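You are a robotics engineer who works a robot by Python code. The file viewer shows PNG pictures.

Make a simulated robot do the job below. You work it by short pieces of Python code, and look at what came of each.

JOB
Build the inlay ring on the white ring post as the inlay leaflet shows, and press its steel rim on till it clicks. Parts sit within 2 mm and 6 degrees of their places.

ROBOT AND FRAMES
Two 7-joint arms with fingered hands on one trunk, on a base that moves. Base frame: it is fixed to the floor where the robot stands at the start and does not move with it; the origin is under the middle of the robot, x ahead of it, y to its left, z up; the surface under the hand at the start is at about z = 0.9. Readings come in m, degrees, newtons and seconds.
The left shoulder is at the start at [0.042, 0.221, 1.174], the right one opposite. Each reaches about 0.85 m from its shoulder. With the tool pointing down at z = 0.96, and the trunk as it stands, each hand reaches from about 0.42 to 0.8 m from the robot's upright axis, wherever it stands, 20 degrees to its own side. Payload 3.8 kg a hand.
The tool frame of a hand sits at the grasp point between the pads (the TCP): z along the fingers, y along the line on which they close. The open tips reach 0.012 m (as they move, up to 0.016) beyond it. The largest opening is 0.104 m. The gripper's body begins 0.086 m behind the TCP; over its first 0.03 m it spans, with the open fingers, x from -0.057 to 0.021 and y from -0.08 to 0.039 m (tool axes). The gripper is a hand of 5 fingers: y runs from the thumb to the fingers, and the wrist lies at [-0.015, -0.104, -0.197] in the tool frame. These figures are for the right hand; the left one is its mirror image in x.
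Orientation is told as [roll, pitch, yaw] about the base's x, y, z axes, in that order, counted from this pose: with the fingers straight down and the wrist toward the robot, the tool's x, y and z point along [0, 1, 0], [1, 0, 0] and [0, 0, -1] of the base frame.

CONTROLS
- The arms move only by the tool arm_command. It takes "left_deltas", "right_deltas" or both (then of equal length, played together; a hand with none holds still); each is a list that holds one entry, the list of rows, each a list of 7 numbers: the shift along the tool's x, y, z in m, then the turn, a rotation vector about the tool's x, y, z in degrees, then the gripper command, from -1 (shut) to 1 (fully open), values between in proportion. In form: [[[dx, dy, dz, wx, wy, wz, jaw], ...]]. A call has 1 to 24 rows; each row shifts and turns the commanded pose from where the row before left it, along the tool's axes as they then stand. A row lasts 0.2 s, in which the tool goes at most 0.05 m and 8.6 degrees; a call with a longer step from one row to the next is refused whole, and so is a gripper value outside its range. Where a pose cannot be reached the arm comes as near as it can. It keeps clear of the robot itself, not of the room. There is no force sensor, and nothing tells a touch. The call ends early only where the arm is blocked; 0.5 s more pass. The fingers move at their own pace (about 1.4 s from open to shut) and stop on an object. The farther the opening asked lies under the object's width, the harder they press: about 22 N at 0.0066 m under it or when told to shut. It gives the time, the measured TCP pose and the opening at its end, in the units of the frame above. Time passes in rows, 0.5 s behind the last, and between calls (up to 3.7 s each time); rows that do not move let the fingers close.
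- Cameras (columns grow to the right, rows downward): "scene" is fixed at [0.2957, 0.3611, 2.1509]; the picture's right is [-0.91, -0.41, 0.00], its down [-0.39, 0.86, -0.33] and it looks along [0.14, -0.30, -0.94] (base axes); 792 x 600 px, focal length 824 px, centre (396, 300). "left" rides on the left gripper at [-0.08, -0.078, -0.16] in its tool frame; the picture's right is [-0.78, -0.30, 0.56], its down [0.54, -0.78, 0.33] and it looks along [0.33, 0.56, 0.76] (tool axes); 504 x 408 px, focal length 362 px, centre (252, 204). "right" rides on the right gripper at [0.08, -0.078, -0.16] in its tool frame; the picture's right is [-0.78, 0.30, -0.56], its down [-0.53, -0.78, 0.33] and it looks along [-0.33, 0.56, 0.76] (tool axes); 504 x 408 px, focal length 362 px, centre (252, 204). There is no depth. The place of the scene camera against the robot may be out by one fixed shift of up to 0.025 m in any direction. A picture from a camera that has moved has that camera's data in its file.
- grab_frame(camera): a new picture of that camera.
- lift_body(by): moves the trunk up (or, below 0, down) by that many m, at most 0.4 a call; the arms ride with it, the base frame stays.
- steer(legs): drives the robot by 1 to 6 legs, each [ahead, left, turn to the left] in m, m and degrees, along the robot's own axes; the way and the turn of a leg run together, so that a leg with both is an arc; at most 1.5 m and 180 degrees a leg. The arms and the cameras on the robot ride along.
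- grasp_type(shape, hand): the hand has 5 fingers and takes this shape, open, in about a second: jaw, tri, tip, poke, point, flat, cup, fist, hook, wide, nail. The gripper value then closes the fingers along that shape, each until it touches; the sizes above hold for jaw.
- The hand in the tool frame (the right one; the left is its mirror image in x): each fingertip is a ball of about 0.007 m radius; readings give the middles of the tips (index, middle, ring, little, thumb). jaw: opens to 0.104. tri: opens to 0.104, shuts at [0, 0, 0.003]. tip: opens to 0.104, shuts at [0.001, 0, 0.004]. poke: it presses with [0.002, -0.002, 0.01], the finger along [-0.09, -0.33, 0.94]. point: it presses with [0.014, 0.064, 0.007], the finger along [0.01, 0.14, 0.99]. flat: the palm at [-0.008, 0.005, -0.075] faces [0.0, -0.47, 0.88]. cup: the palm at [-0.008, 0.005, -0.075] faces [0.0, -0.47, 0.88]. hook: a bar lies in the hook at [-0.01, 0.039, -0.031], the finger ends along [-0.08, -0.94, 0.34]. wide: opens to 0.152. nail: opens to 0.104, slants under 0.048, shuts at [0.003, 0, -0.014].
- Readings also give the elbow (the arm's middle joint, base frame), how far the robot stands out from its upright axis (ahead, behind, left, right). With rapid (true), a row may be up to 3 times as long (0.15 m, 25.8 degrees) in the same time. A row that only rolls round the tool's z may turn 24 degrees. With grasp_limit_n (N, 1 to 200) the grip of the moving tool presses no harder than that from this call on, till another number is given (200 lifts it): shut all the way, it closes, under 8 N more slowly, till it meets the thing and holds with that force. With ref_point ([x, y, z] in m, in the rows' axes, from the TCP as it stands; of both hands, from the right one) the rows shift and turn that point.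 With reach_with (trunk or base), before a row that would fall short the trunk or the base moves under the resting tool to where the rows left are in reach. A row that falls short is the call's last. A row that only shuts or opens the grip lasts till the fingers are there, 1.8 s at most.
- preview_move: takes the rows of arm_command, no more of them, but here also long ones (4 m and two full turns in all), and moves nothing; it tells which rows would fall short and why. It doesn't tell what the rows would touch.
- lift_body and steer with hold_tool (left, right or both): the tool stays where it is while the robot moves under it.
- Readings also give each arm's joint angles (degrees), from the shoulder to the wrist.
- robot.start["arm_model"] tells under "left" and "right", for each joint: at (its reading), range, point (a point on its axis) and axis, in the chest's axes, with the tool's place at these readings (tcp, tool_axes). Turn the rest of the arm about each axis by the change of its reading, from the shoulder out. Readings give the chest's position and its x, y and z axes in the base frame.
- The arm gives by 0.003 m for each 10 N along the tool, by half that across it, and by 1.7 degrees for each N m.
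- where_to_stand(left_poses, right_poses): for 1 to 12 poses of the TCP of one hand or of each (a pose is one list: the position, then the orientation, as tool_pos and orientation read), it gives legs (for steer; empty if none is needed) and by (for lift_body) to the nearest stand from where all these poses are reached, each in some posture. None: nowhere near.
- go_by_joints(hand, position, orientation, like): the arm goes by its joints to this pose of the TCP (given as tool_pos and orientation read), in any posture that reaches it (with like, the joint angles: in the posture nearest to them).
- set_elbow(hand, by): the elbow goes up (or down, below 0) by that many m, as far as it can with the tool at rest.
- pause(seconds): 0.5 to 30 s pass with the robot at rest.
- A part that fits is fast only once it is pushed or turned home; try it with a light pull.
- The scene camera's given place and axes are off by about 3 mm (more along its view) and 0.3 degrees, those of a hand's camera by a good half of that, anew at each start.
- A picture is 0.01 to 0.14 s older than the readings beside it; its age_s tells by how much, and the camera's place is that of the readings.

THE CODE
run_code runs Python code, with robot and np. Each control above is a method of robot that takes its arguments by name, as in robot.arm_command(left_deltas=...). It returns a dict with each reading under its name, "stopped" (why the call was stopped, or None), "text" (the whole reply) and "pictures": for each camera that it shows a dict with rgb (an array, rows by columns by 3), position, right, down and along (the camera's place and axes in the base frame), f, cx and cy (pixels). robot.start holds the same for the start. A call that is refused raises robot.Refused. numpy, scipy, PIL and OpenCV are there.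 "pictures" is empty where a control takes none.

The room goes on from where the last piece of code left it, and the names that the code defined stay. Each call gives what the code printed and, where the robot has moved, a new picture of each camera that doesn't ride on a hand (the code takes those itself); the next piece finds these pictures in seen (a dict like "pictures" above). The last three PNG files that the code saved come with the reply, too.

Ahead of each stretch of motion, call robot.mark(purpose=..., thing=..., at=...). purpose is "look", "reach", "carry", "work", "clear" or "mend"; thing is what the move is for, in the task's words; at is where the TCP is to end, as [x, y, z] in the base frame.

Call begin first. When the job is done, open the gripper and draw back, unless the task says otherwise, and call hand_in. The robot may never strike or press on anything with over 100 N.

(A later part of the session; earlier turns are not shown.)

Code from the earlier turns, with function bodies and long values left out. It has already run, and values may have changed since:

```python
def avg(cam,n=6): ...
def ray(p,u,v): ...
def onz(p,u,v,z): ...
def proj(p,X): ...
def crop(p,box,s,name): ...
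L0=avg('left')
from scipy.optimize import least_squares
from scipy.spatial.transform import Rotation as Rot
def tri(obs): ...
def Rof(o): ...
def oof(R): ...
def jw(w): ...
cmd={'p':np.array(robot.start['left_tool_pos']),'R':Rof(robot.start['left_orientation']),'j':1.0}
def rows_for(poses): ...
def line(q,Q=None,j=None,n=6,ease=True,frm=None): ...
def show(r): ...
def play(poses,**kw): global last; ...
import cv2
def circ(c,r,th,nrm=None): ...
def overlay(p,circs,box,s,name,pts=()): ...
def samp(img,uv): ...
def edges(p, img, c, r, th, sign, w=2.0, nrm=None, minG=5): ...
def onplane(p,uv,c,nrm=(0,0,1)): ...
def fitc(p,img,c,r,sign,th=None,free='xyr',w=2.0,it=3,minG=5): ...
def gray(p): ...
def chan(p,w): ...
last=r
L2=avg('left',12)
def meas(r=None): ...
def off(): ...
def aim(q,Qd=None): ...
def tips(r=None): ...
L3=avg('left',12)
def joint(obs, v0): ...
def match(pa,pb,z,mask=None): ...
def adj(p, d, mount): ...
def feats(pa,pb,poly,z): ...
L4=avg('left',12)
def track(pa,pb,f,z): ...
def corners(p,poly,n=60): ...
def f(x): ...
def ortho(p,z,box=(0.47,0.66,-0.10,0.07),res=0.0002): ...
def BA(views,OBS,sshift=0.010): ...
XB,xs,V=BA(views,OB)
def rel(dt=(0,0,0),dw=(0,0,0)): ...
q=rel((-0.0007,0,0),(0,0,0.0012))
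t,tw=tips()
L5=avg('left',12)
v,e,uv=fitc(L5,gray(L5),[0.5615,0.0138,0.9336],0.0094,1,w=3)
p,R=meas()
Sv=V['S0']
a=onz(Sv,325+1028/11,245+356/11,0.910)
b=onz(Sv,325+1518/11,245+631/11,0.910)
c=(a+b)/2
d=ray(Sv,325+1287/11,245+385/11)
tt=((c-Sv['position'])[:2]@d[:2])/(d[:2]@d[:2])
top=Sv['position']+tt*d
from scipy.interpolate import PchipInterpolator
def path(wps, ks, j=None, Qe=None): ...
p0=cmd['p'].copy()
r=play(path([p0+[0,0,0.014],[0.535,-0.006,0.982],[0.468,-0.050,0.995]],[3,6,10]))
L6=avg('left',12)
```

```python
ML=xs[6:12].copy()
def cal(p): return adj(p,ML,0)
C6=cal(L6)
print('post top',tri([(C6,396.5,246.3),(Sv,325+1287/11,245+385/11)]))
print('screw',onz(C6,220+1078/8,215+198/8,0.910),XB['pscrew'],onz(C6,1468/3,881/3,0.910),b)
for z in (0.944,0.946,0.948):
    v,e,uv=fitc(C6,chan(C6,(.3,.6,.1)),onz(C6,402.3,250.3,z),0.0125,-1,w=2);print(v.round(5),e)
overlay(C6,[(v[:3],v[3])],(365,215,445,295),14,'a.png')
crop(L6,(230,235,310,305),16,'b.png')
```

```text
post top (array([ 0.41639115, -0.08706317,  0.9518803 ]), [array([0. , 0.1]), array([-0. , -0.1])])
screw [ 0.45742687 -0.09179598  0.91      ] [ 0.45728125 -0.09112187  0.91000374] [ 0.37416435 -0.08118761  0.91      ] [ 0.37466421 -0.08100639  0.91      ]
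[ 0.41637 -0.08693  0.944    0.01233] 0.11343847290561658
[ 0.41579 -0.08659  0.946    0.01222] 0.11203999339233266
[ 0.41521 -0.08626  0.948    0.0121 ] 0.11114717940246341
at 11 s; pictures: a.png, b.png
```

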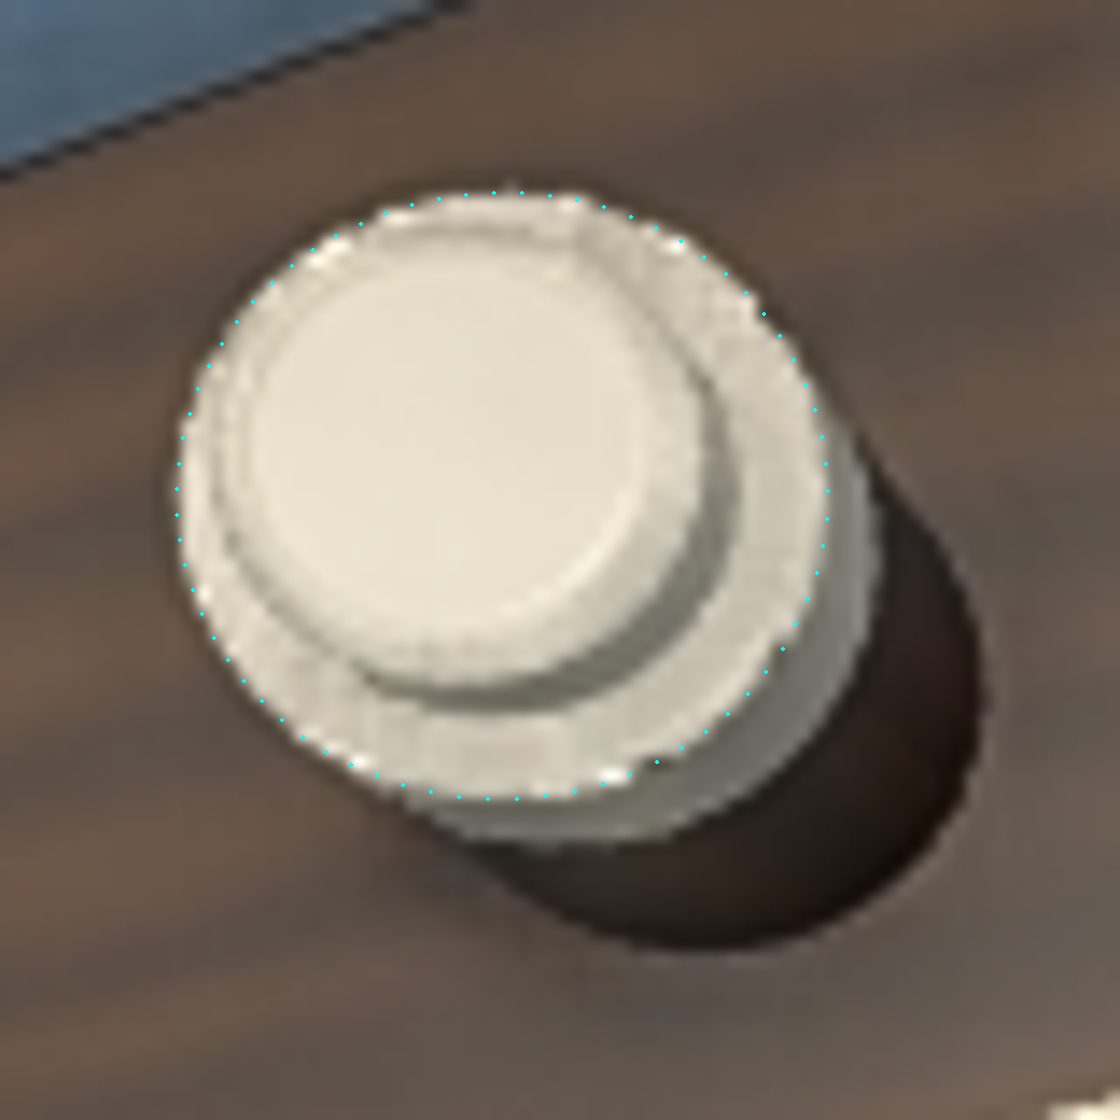

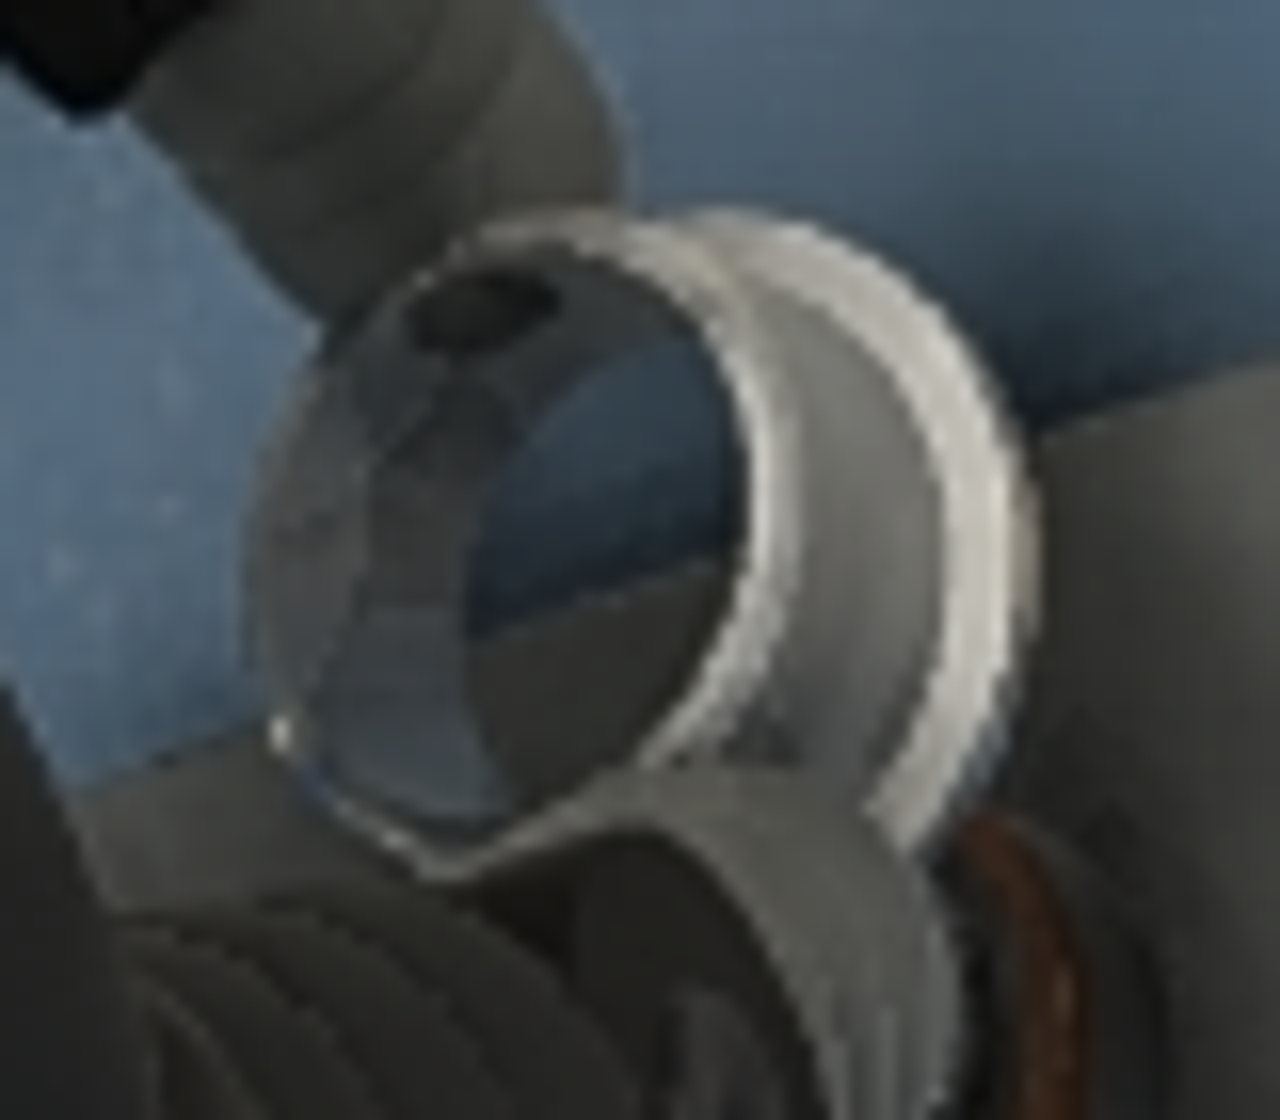

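```python
def nrm_of(t): n=np.array([t[0],t[1],1.0]);return n/np.linalg.norm(n)
def fitmodel(p,parts,c0,t0=(0,0),free='xyzab',w=2.0,it=3,minG=3,prior=None):
    # parts: (h, r, sign, degrees, image); pose = centre c and tilt (a,b)
    v=np.array([*c0,*t0],float);idx=['xyzab'.index(k) for k in free]
    for k in range(it):
        n=nrm_of(v[3:]);U=[edges(p,im,v[:3]+h*n,r,np.radians(th),sg,w if k==0 else 1.2,n,minG) for h,r,sg,th,im in parts]
        def f(x):
            u=v.copy();u[idx]=x;n=nrm_of(u[3:])
            o=[(np.linalg.norm(onplane(p,uv,u[:3]+pt[0]*n,n)-(u[:3]+pt[0]*n),axis=1)-pt[1])*1000 for pt,uv in zip(parts,U) if len(uv)]
            return np.concatenate(o+([prior(u)] if prior else []))
        s=least_squares(f,v[idx],loss='soft_l1',f_scale=0.08,x_scale=np.array([1e-3]*3+[0.05]*2)[idx]);v[idx]=s.x
    return v,np.sqrt(np.mean(s.fun**2)),np.vstack(U)
def mcircs(v,parts): n=nrm_of(v[3:]);return [(v[:3]+pt[0]*n,pt[1],n) for pt in parts]
A=np.arange
for vn in ('L2','L3','L4'):
    p=V[vn];g=gray(p)
    vt=fitc(p,g,XB['core'],0.0094,1,w=1.5)[0]
    vf=fitc(p,g,[vt[0],vt[1],vt[2]-0.011],0.0134,-1,th=A(100,280,3.),free='zr',w=1.5)[0]
    vi=fitc(p,g,vf[:3],0.011,1,th=A(120,250,3.),free='r',w=1.5)[0]
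    print(vn,vt.round(5),vf.round(5),vi.round(5))
```

```text
L2 [0.56072 0.01509 0.93356 0.00936] [0.56072 0.01509 0.92268 0.01331] [0.56072 0.01509 0.92268 0.01076]
L3 [0.56073 0.01513 0.93356 0.00939] [0.56073 0.01513 0.92296 0.01333] [0.56073 0.01513 0.92296 0.01085]
L4 [0.56072 0.01513 0.93356 0.00941] [0.56072 0.01513 0.92299 0.01334] [0.56072 0.01513 0.92299 0.01086]
at 11 s; pictures: none, as the robot has not moved
```

```python
def toolpose(p):
    # nominal tool pose belonging to the uncalibrated left picture p
    Bt=np.array([L2[k] for k in('right','down','along')]).T
    Bc=np.array([p[k] for k in('right','down','along')]).T
    R=Bc@BT.T;U,_,Vt=np.linalg.svd(R);R=U@Vt
    return p['position']-R@CT,R
_pl=[(L0,robot.start),(L6,last)]
BT=np.mean([meas(r)[1].T@np.array([p[k] for k in('right','down','along')]).T for p,r in _pl],0)
CT=np.mean([meas(r)[1].T@(p['position']-meas(r)[0]) for p,r in _pl],0);print(BT.round(4),CT.round(4))
def coreparts(g,full=True):
    return [(0,0.0094,1,np.r_[A(150,400,4.),A(55,95,4.)] if full else A(150,310,3.),g),(-0.0106,0.01334,-1,A(165,285,3.),g),(-0.0106,0.01086,1,A(165,250,3.),g)]
for nm,L,full in (('L4',L4,True),('L5',L5,True),('L6',L6,False)):
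    C=cal(L);p,R=toolpose(L);g=gray(C)
    parts=coreparts(g,full)
    v,e,uv=fitmodel(C,parts,p+R@[-0.0008,0.0003 if nm!='L4' else -0.001,0.0],w=2.5)
    n=nrm_of(v[3:]);print(nm,'top',(R.T@(v[:3]-p)*1000).round(2),'bottom',(R.T@(v[:3]-0.012*n-p)*1000).round(2),'tilt',np.degrees(v[3:]).round(2),round(e,3),len(uv))
    overlay(C,mcircs(v,parts),(230,235,310,305),12,nm+'.png',uv)
```

```text
[[-0.7755  0.5349  0.3354]
 [-0.296  -0.7773  0.5552]
 [ 0.5576  0.3313  0.7611]] [-0.0806 -0.0763 -0.1596]
L4 top [-2.07 -1.01 -0.75] bottom [-1.96 -1.07 11.25] tilt [-0.04 -0.33] 0.096 141
L5 top [-1.41  0.94  0.04] bottom [-1.19  0.61 12.03] tilt [ 0.51 -1.8 ] 0.101 142
L6 top [-0.72  1.78  1.85] bottom [-0.72  1.61 13.84] tilt [ 0.59 -0.49] 0.134 121
at 11 s; pictures: L4.png, L5.png, L6.png
```

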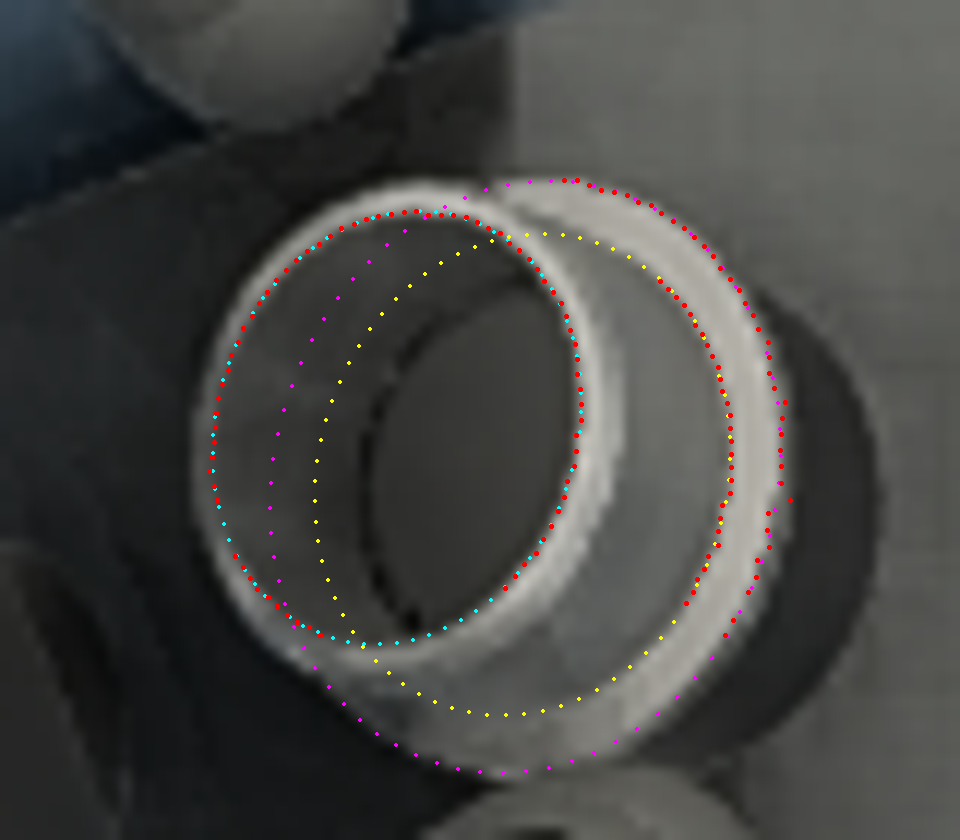

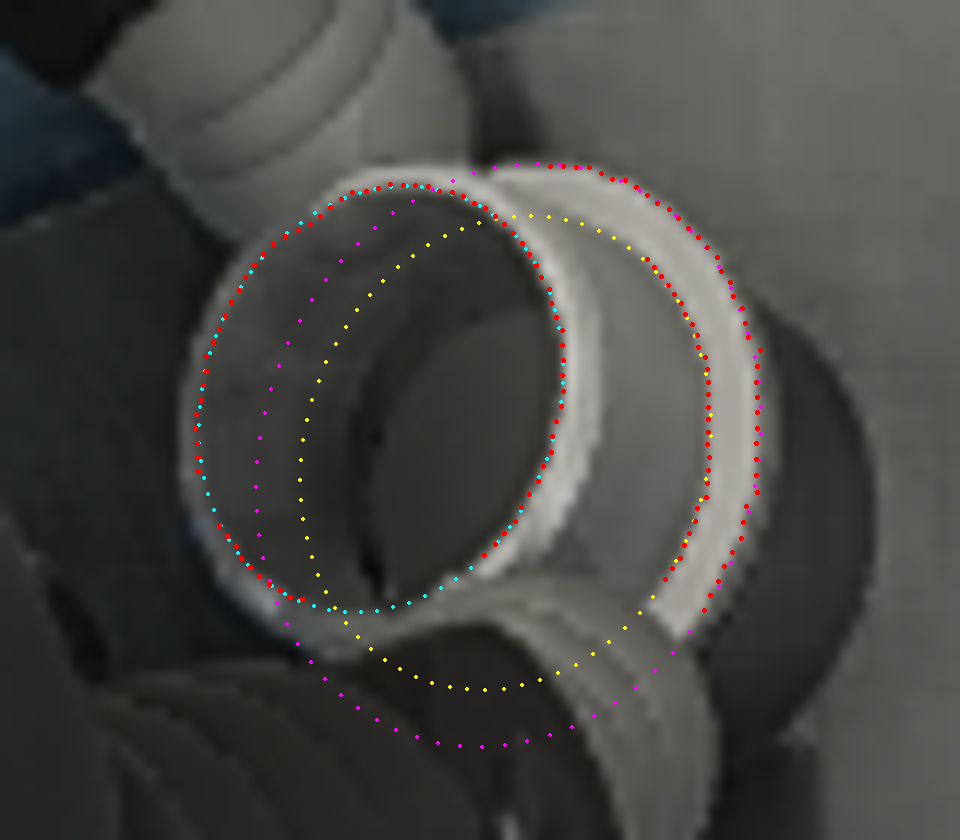

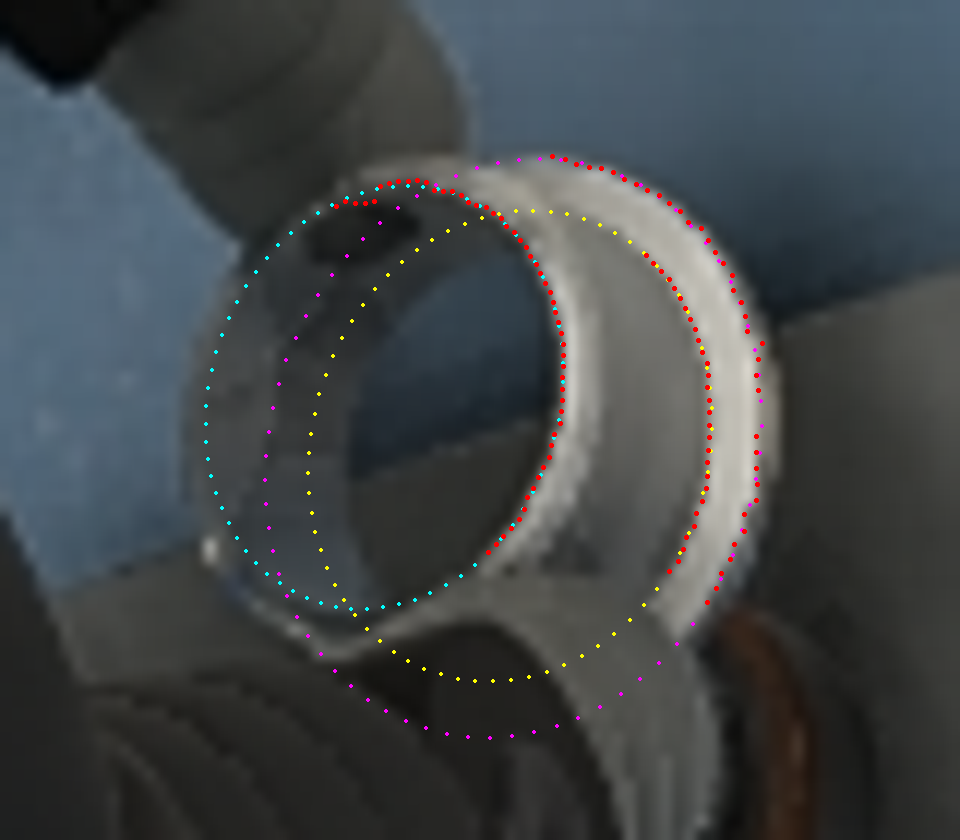

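```python
POST=np.array([0.4163,-0.0869,0.952])
cb=np.array([-0.00145,0.00085,0.0123])
p,R=meas();tgt=POST+[0,0,0.010]-R@cb
OFF=np.array([-0.0012,0.0005,-0.0008])
q=tgt-OFF;print(tgt)
r=play(path([(cmd['p']*0.3+q*0.7)*[1,1,0]+[0,0,0.988],q],[3,6]))
L7=avg('left',12)
crop(L7,(0,0,504,408),3,'a.png')
crop(L7,(225,225,345,325),12,'b.png')
```

```text
[ 0.41673084 -0.0852562   0.97429745]
stopped None t 12.7 pos [0.4172, -0.0852, 0.9725] ori [-0.1, 0.0, -44.7] w 0.0162 | cmd [ 0.4179 -0.0858  0.9751] [  0.1  -0.3 -44.8]
at 13 s; pictures: scene, a.png, b.png
```

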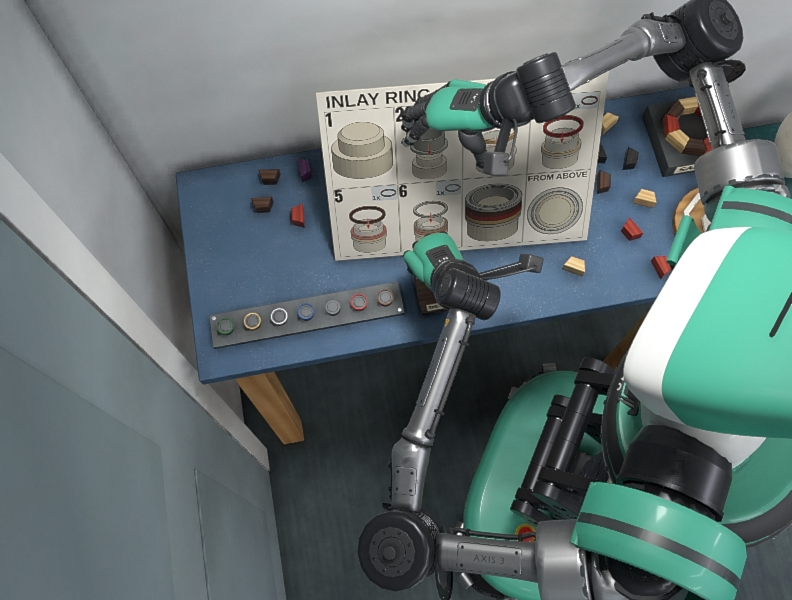

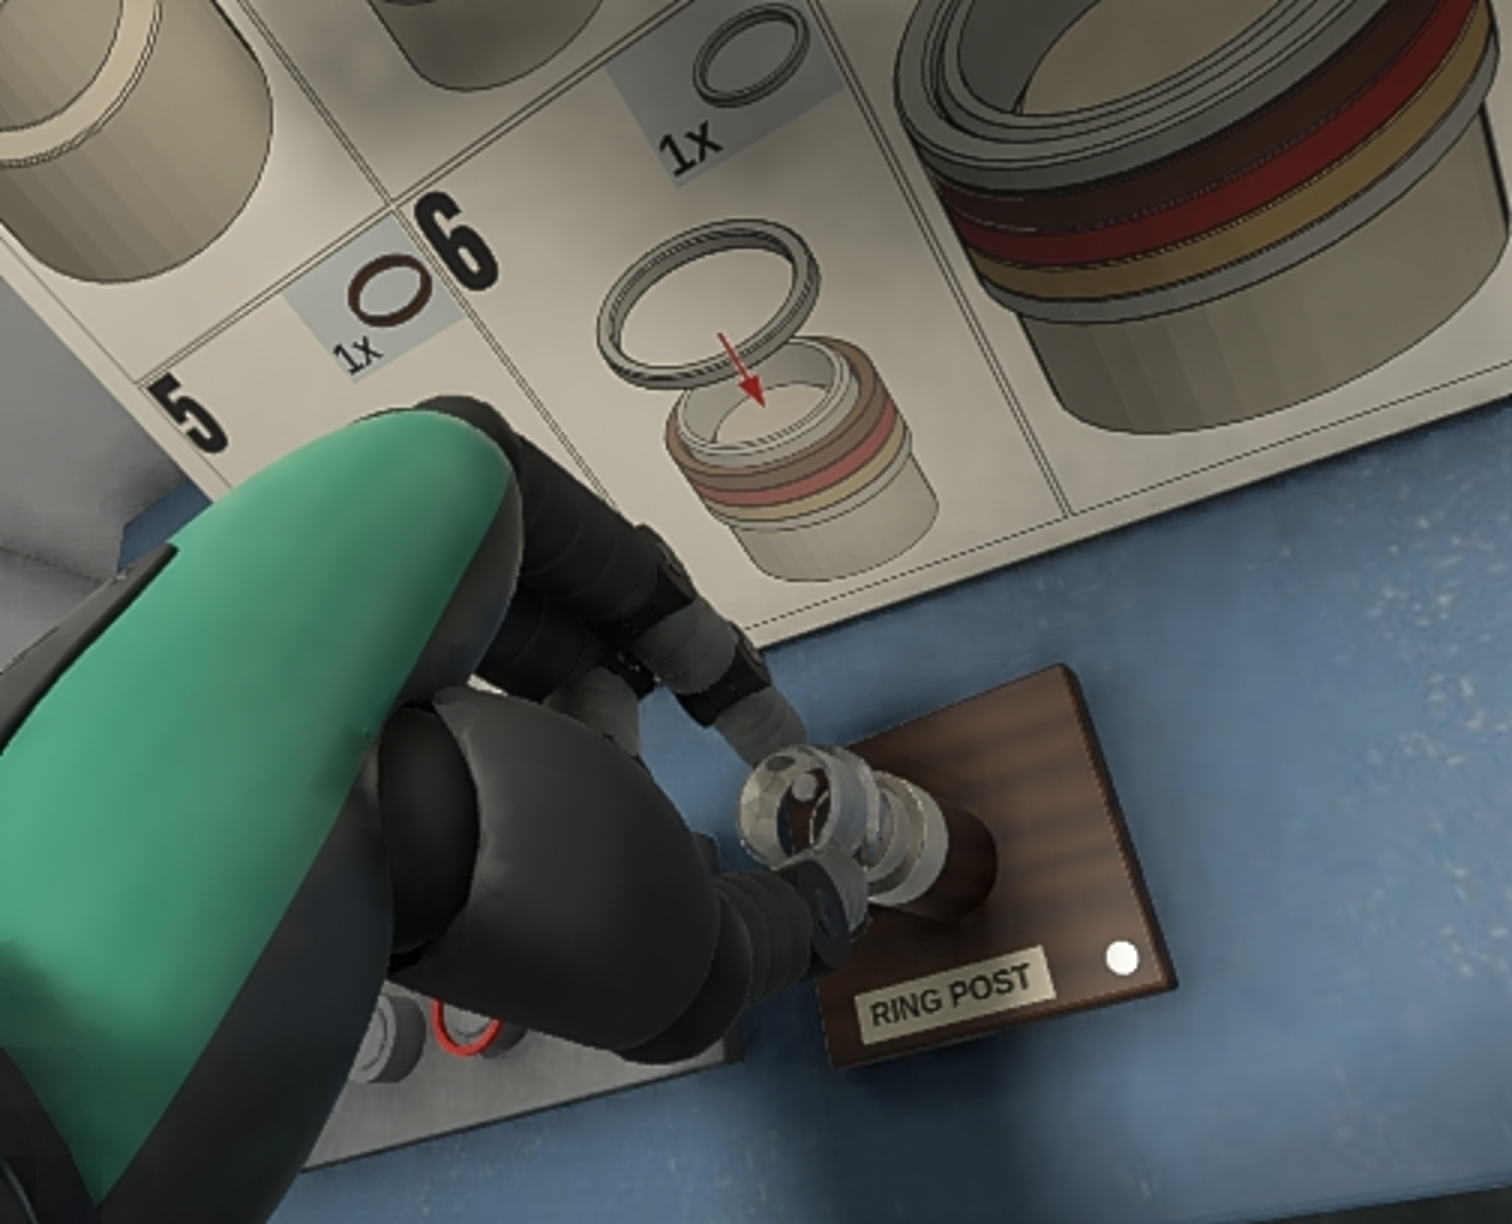

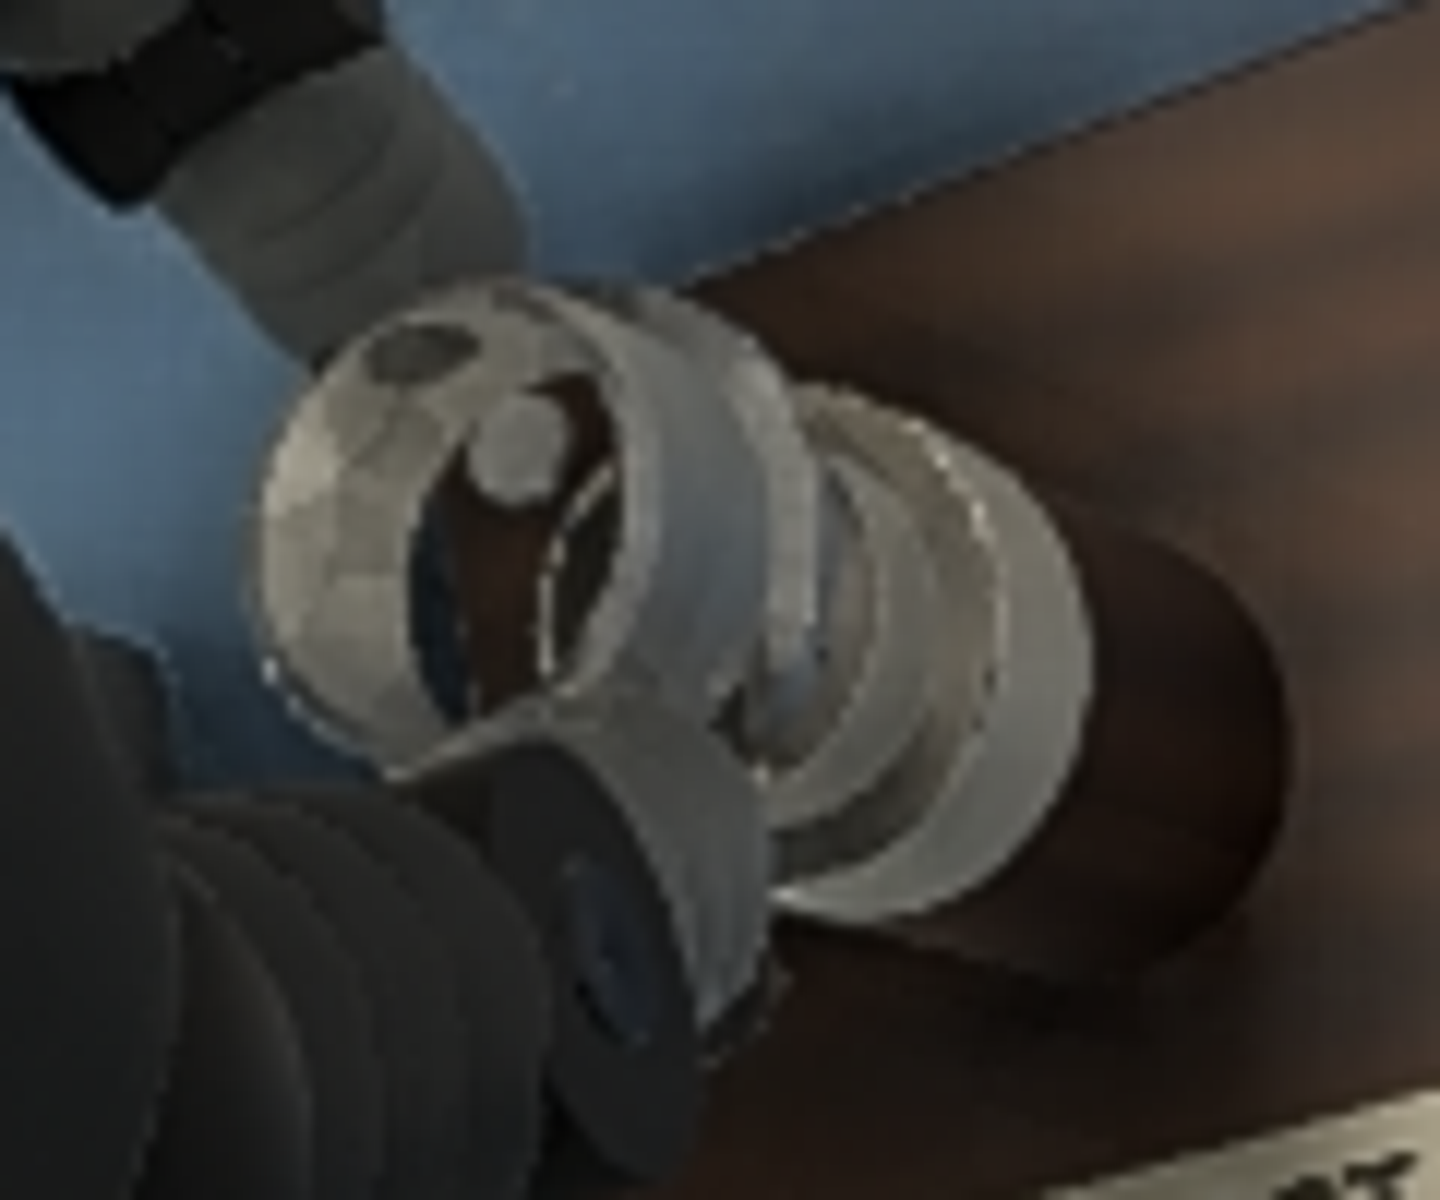

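```python
def Hpl(p,X0,n):
    n=np.asarray(n,float);n=n/np.linalg.norm(n);a=np.cross(n,[0.3,1,0.1]);a/=np.linalg.norm(a);b=np.cross(n,a)
    K=np.array([[p['f'],0,p['cx']-.5],[0,p['f'],p['cy']-.5],[0,0,1]]);R=np.array([p['right'],p['down'],p['along']])
    return K@np.c_[R@a,R@b,R@(np.asarray(X0)-p['position'])]
def nimg(x):
    x=np.log(x.astype(np.float32)+12);x=cv2.GaussianBlur(x,(0,0),0.7);return x-cv2.GaussianBlur(x,(0,0),4)
HAND=np.zeros((408,504),np.uint8);cv2.fillPoly(HAND,[np.array([[0,225],[60,165],[135,122],[175,130],[245,170],[275,225],[300,250],[305,320],[330,408],[0,408]])],255)
def ncc_track(pa,pb,f,pl,hw=8,sr=9,thr=0.85):
    H=Hpl(pa,*pl)@np.linalg.inv(Hpl(pb,*pl))
    a=nimg(gray(pa));b=nimg(cv2.warpPerspective(gray(pb).astype(np.float32),H,(a.shape[1],a.shape[0]),flags=cv2.INTER_CUBIC).clip(0,255))
    out=np.zeros((len(f),2));ok=np.zeros(len(f),bool)
    for i,(u,v) in enumerate(f):
        x,y=int(u),int(v)
        if x-hw-sr<0 or y-hw-sr<0 or x+hw+sr+1>a.shape[1] or y+hw+sr+1>a.shape[0]: continue
        T=a[y-hw:y+hw+1,x-hw:x+hw+1];m=cv2.matchTemplate(b[y-hw-sr:y+hw+sr+1,x-hw-sr:x+hw+sr+1],T,cv2.TM_CCOEFF_NORMED)
        iy,ix=np.unravel_index(m.argmax(),m.shape)
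        if m.max()<thr*0.85 or min(iy,ix)==0 or max(iy,ix)==2*sr: continue
        W=np.array([[1,0,ix],[0,1,iy]],np.float32)
        try: cc_,W=cv2.findTransformECC(T,b[y-hw-sr:y+hw+sr+1,x-hw-sr:x+hw+sr+1],W,cv2.MOTION_TRANSLATION,(3,30,1e-4),None,1)
        except cv2.error: continue
        g=cv2.perspectiveTransform(np.array([[[u-.5+W[0,2]-sr,v-.5+W[1,2]-sr]]],float),np.linalg.inv(H))[0,0]+.5
        out[i]=g;ok[i]=cc_>thr and 6<g[0]<498 and 6<g[1]<402 and HAND[int(g[1]),int(g[0])]==0
    return out,ok
def corn(p,poly,n,q=0.02):
    m=np.zeros((408,504),np.uint8);cv2.fillPoly(m,[np.array(poly)],255);m[cv2.dilate(HAND,np.ones((15,15)))>0]=0
    return cv2.goodFeaturesToTrack(nimg(gray(p)),n,q,9,mask=m,blockSize=7)[:,0].astype(float)+.5
nl=np.cross(XB['leafTL']-XB['leafBL'],[-0.872,-0.489,0]);nl/=np.linalg.norm(nl)
PL={'leaf':(XB['leafBL'],nl),'table':([0,0,0.8996],[0,0,1]),'plate':([0,0,0.909],[0,0,1])}
LV={'L2':L2,'L3':L3,'L4':L4,'L5':L5,'L6':L6,'L7':L7}
FE=[]  # (plane, ref view, pixel)
for pl,vn,poly,n in [('leaf','L2',[[245,15],[490,15],[490,110],[328,172]],30),('leaf','L6',[[70,15],[490,15],[490,125],[260,205],[130,115]],60),('leaf','L7',[[20,15],[490,15],[490,130],[260,205]],40),
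   ('table','L2',[[280,200],[330,195],[490,135],[470,180],[290,255]],30),('table','L7',[[380,190],[490,155],[490,390],[410,390]],25),('table','L6',[[300,208],[490,152],[490,185],[335,228]],12),('table','L6',[[310,355],[490,325],[490,390],[320,390]],12),
   ('plate','L6',[[378,305],[462,285],[470,310],[385,332]],14)]:
    FE+=[(pl,vn,u) for u in corn(LV[vn],poly,n)]
def trackall(p,FEs,cam=None):
    res={}
    for key in {(f[0],f[1]) for f in FEs}:
        ids=[i for i,f in enumerate(FEs) if (f[0],f[1])==key]
        g,ok=ncc_track(cal(LV[key[1]]),cam or cal(p),np.array([FEs[i][2] for i in ids]),PL[key[0]],thr=0.8 if key[0]=='table' else 0.88)
        res.update({i:gg for i,gg,o in zip(ids,g,ok) if o})
    return res
TK={vn:trackall(p,FE) for vn,p in LV.items()}
print(len(FE),{k:len(v) for k,v in TK.items()})
for a_ in LV: print(a_,[len(set(TK[a_])&set(TK[b_])) for b_ in LV])
```

```text
195 {'L2': 68, 'L3': 53, 'L4': 35, 'L5': 35, 'L6': 123, 'L7': 105}
L2 [68, 52, 34, 34, 29, 4]
L3 [52, 53, 34, 34, 19, 0]
L4 [34, 34, 35, 34, 8, 0]
L5 [34, 34, 34, 35, 8, 0]
L6 [29, 19, 8, 8, 123, 75]
L7 [4, 0, 0, 0, 75, 105]
at 13 s; pictures: none, as the robot has not moved
```

```python
from scipy.sparse import lil_matrix
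def sfm(LV,TK,FE,extra=()):
    vn=list(LV);ids=[i for i in range(len(FE)) if sum(i in TK[v] for v in vn)>=2]
    C={v:cal(LV[v]) for v in vn}
    # unknowns: views (6 each), common rotation 3, leaflet plane 3, table z, plate z, per feature 2 (pixel in its reference view)
    nv=len(vn);u0=np.array([FE[i][2] for i in ids]);k0=6*nv+8
    sig=np.r_[np.tile([0.0007]*3+[0.0005]*3,nv),[0.0015]*3,0.01,0.05,0.05,0.01,0.01]
    def build(x):
        Vv={v:adj(C[v],x[6*i:6*i+6]+np.r_[0,0,0,x[6*nv:6*nv+3]],0) for i,v in enumerate(vn)}
        y=x[6*nv+3:k0];n=Rot.from_rotvec(y[1]*np.array([0,0,1.])+y[2]*np.array([-0.872,-0.489,0])).apply(nl)
        pl={'leaf':(XB['leafBL']+y[0]*nl,n),'table':(np.array([0,0,0.8996+y[3]]),np.array([0,0,1.])),'plate':(np.array([0,0,0.909+y[4]]),np.array([0,0,1.]))}
        U=u0+x[k0:].reshape(-1,2)*1000;X=np.zeros((len(ids),3))
        for key,m in groups.items(): X[m]=onplane(Vv[key[1]],U[m],*pl[key[0]])
        return Vv,X,pl
    groups={}
    for k,i in enumerate(ids): groups.setdefault((FE[i][0],FE[i][1]),[]).append(k)
    O={v:([k for k,i in enumerate(ids) if i in TK[v]],np.array([TK[v][i] for i in ids if i in TK[v]])) for v in vn}
    def f(x):
        Vv,X,pl=build(x)
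        return np.r_[np.concatenate([((proj(Vv[v],X[O[v][0]])-O[v][1])/0.15).ravel() for v in vn]),x[:k0]/sig]
    x0=np.zeros(k0+2*len(ids));S=lil_matrix((len(f(x0)),len(x0)));S[:,:k0]=1;r=0
    for v in vn:
        for k in O[v][0]: S[r:r+2,k0+2*k:k0+2*k+2]=1;r+=2
    from scipy.optimize._numdiff import approx_derivative,group_columns
    S=S.tocsr();grp=group_columns(S)
    s=least_squares(f,x0,jac=lambda x:approx_derivative(f,x,method='2-point',abs_step=1e-7,sparsity=(S,grp)).toarray(),x_scale=1e-3,loss='cauchy',f_scale=1.5,max_nfev=60)
    Vv,X,pl=build(s.x);print('cost',round(s.cost,1),len(s.fun),'median px',np.median(np.abs(s.fun))*0.15,'common rot',(s.x[6*nv:6*nv+3]*1000).round(2),'table',pl['table'][0][2].round(4),'plate',pl['plate'][0][2].round(4))
    for i,v in enumerate(vn): print(v,((Vv[v]['position']-C[v]['position'])*1000).round(2),np.degrees(s.x[6*i+3:6*i+6]).round(3))
    return Vv,dict(zip(ids,X)),pl,s.x[6*nv:6*nv+3]
VV,MAP,PL2,crot=sfm(LV,TK,FE)
p=VV['L6'];v6,e,uv6=fitc(p,gray(p),[0.4163,-0.0869,0.944],0.0123,-1,w=2);print(v6.round(5),e)
p=VV['L7'];g=gray(p)
overlay(p,[(v6[:3],v6[3]),(v6[:3]-[0,0,0.009],v6[3]),(v6[:3]+[0,0,0.0065],0.0091),(v6[:3],0.0091)],(225,225,345,325),12,'b.png')
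```

```text
cost 110.1 782 median px 0.02765522503644036 common rot [ 0.23  0.79 -0.5 ] table 0.9006 plate 0.9112
L2 [-0.02 -0.73  0.52] [ 0.006 -0.002  0.009]
L3 [-0.18 -0.8   1.23] [ 0.011 -0.003  0.014]
L4 [ 0.08  0.96 -0.05] [-0.014 -0.008 -0.006]
L5 [ 0.04  0.   -0.87] [-0.     0.015 -0.018]
L6 [ 0.07  0.35 -0.57] [ 0.     0.007 -0.037]
L7 [-0.02 -0.18 -0.02] [-0.003 -0.003  0.022]
[ 0.41609 -0.08668  0.944    0.0123 ] 0.11435505757801671
at 13 s; pictures: b.png
```

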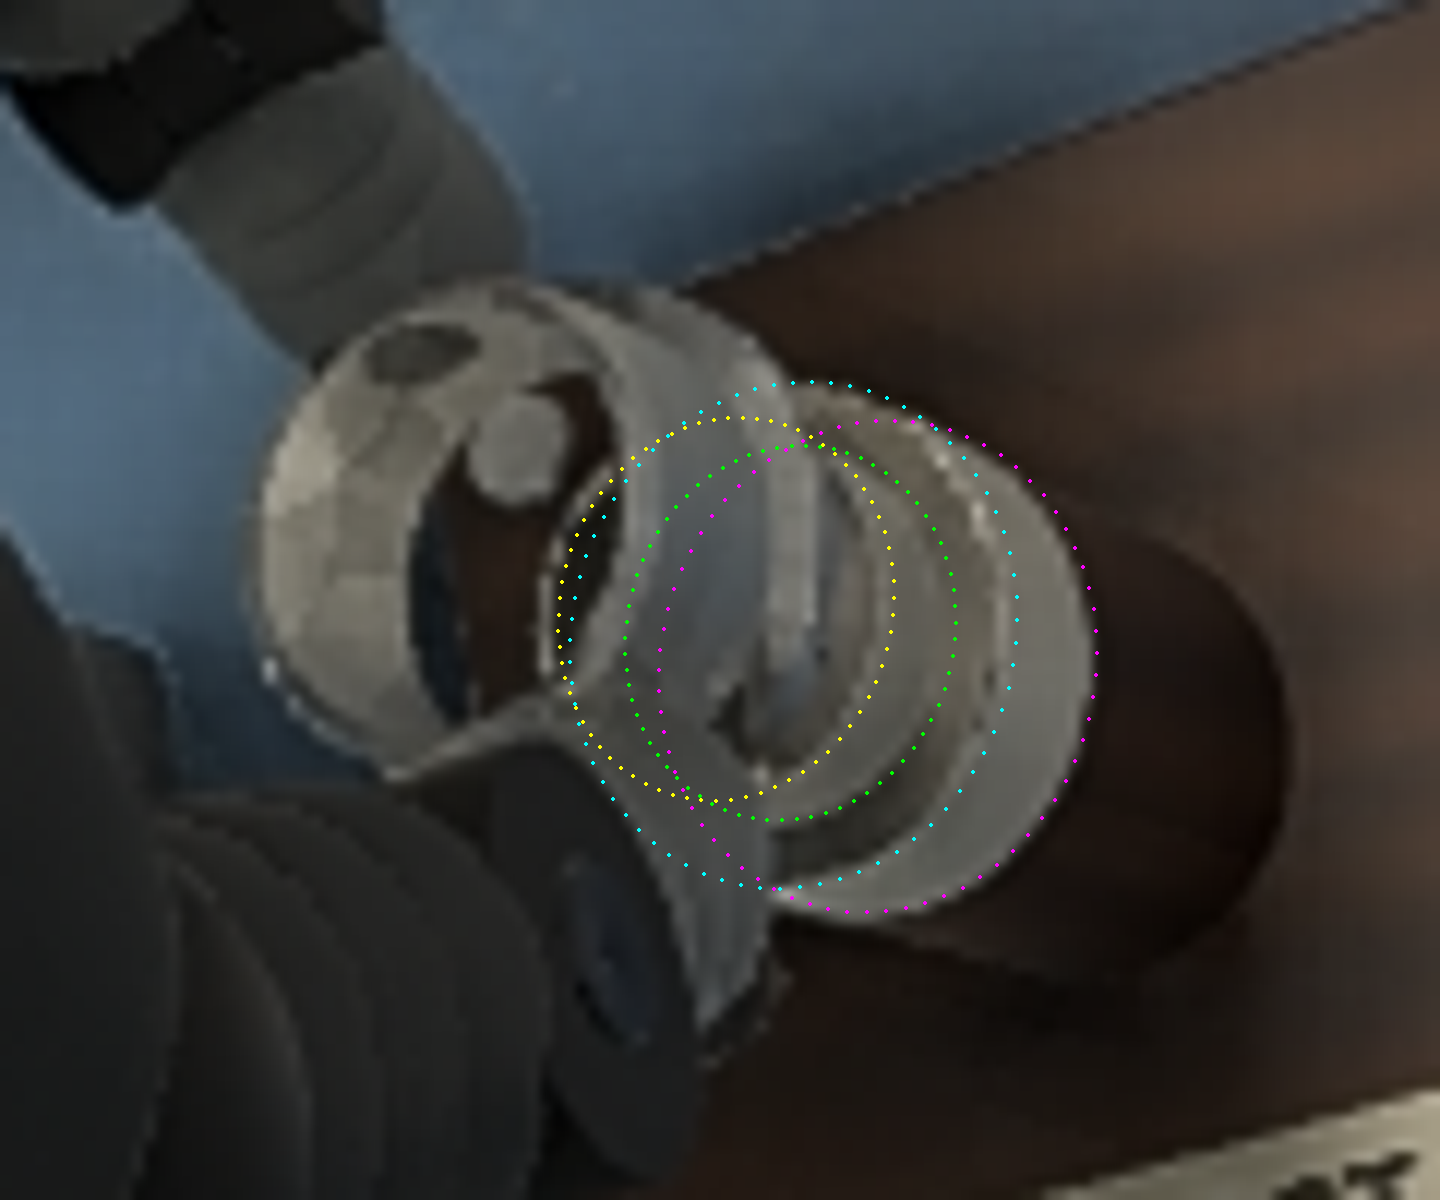

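```python
def multifit(items,v0,w=2.0,it=3):
    # items: (cam,img,zfun,rfun,sign,degs); v = x,y,+others
    v=np.array(v0,float)
    for k in range(it):
        U=[edges(p,im,[v[0],v[1],zf(v)],rf(v),np.radians(th),sg,w if k==0 else 1.2,None,2.5) for p,im,zf,rf,sg,th in items]
        def f(u): return np.concatenate([(np.linalg.norm(onplane(it_[0],uv,[u[0],u[1],it_[2](u)])[:,:2]-u[:2],axis=1)-it_[3](u))*1000 for it_,uv in zip(items,U)])
        s=least_squares(f,v,loss='soft_l1',f_scale=0.06,x_scale=1e-3);v=s.x
    return v,np.sqrt(np.mean(s.fun**2)),U
p6,p7=VV['L6'],VV['L7'];g6,g7=gray(p6),gray(p7)
zs=lambda v:v[2];zl=lambda v:v[3];rs=lambda v:v[4];rp=lambda v:v[5];zc=lambda v:v[6]
items=[(p6,g6,zs,rs,-1,A(0,360,3.)),(p6,g6,zl,rs,-1,A(85,205,3.)),(p7,g7,zl,rs,-1,A(115,260,3.)),(p7,g7,zs,rs,-1,A(262,285,3.)),(p7,g7,zs,rs,1,A(115,165,3.)),
 (p6,g6,zs,rp,1,A(90,200,3.)),(p6,g6,zc,rp,-1,A(90,200,3.)),(p7,g7,zs,rp,-1,A(115,175,3.))]
vp,e,U=multifit(items,[0.4153,-0.0862,0.9465,0.9365,0.0122,0.0090,0.9520]);print(vp.round(5),e,[len(u) for u in U])
pc=[([*vp[:2],vp[2]],vp[4]),([*vp[:2],vp[3]],vp[4]),([*vp[:2],vp[2]],vp[5]),([*vp[:2],vp[6]],vp[5])]
overlay(p6,pc,(365,215,445,295),12,'a.png');overlay(p7,pc,(225,225,345,325),12,'b.png')
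for vn in ('L2','L3','L4'):
    p=VV[vn];g=gray(p)
    print(vn,fitc(p,g,XB['core']+[0,0,0.001],0.0094,1,w=1.5)[0].round(5),fitc(p,chan(p,(1,-.5,-.5)),XB['red']+[0,0,0.001],0.0134,-1,w=1.5)[0].round(5),fitc(p,chan(p,(1,0,-1)),XB['brown']+[0,0,0.001],0.0134,-1,w=1.5,minG=2)[0].round(5))
```

```text
[ 0.41532 -0.08624  0.94669  0.93652  0.01214  0.00905  0.95307] 0.10677166237207743 [120, 40, 49, 8, 17, 37, 37, 20]
L2 [0.56009 0.01491 0.93456 0.00933] [ 0.52488 -0.00954  0.92426  0.01336] [ 0.48981 -0.03402  0.92415  0.01328]
L3 [0.56013 0.01498 0.93456 0.00936] [ 0.52494 -0.00948  0.92426  0.01334] [ 0.4898  -0.03395  0.92415  0.01328]
L4 [0.56003 0.01495 0.93456 0.00938] [ 0.52487 -0.00953  0.92426  0.01334] [ 0.48977 -0.03402  0.92415  0.01328]
at 13 s; pictures: a.png, b.png
```

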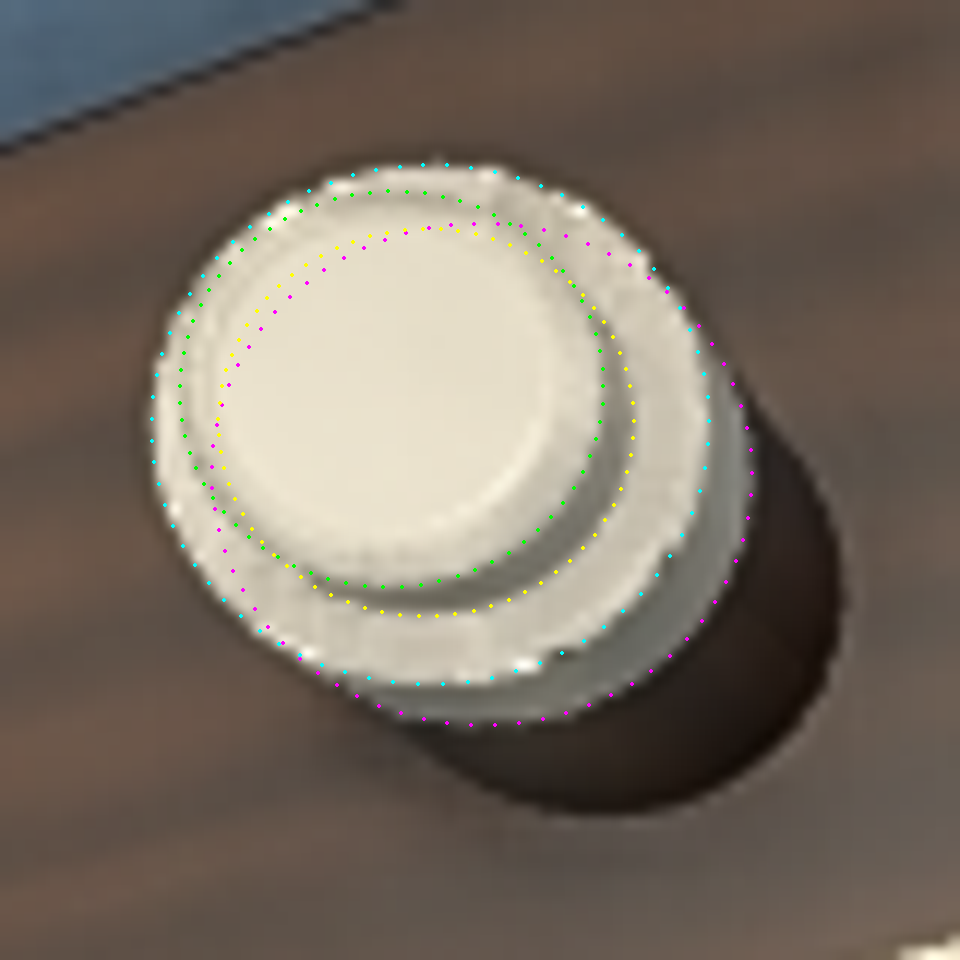

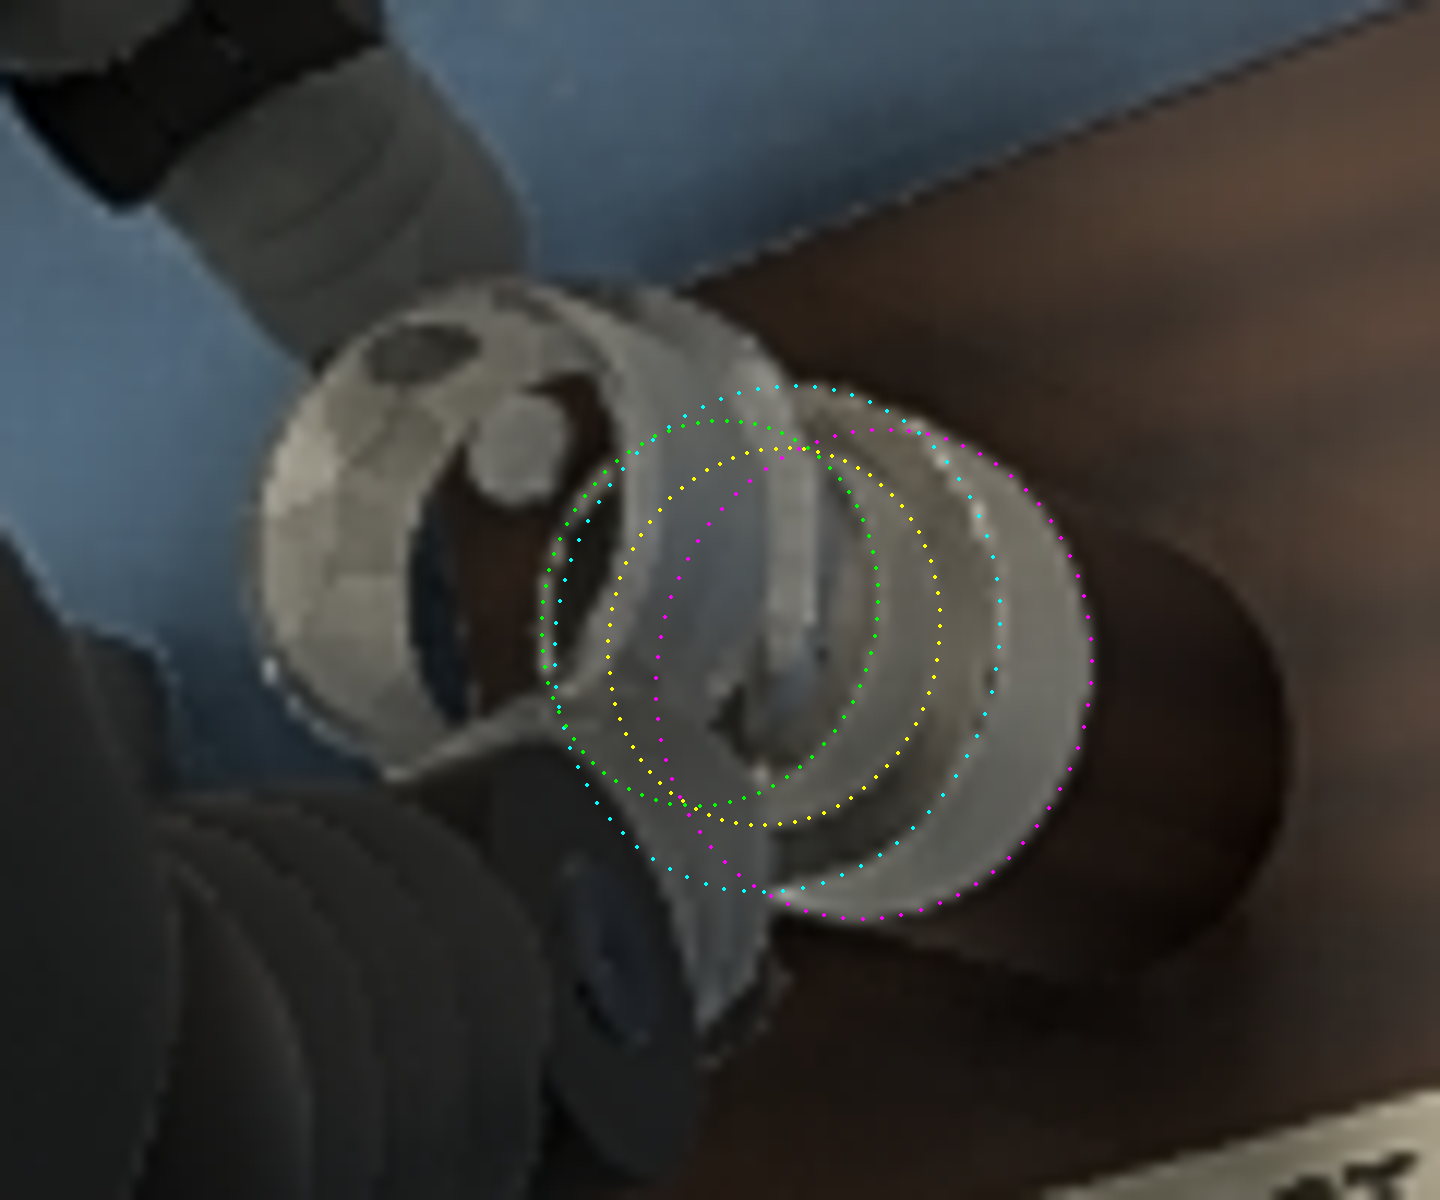

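```python
POST=vp[:2].copy();ZS=vp[2]
def Bof(p): return np.array([p['right'],p['down'],p['along']]).T
def carry(X,pa,pb): return pb['position']+Bof(pb)@Bof(pa).T@(np.asarray(X)-pa['position'])
p5=VV['L5'];parts=coreparts(gray(p5))
for fr in ('xyzab','xyab'):
    v5,e,uv=fitmodel(p5,parts,[0.5613,0.0135,0.9346],w=2.5,free=fr);print(v5.round(5),e)
c6=carry(v5[:3],p5,p6);c7=carry(v5[:3],p5,p7)
v6,e,uv=fitmodel(p6,coreparts(g6,False),c6,v5[3:],free='xyab');print(c6.round(5),v6.round(5),e)
c7=carry(v6[:3],p6,p7)
parts=[(0,0.0094,1,A(160,250,3.),g7),(-0.0106,0.01334,-1,A(175,285,3.),g7),(-0.0121,0.0094,1,A(-70,50,3.),g7)]
v7,e,uv=fitmodel(p7,parts,c7,v6[3:],free='xy',w=1.2);print(c7.round(5),v7.round(5),e)
bot=v7[:3]-0.0121*nrm_of(v7[3:]);print('bottom',bot.round(5),'offset mm',((bot[:2]-POST)*1000).round(2))
overlay(p7,mcircs(v7,parts),(225,225,345,325),12,'b.png',uv)
```

```text
[ 0.56158  0.01355  0.93454  0.00942 -0.03021] 0.10151082459732841
[ 0.56154  0.01355  0.9346   0.01062 -0.03127] 0.10173476930470784
[ 0.46597 -0.05084  0.9936 ] [ 0.46595 -0.0509   0.9936   0.0053  -0.01343] 0.1531457235737456
[ 0.41717 -0.08611  0.97402] [ 0.41715 -0.0861   0.97402  0.0053  -0.01343] 0.1763672055516926
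bottom [ 0.41708 -0.08594  0.96192] offset mm [1.76 0.3 ]
at 13 s; pictures: b.png
```

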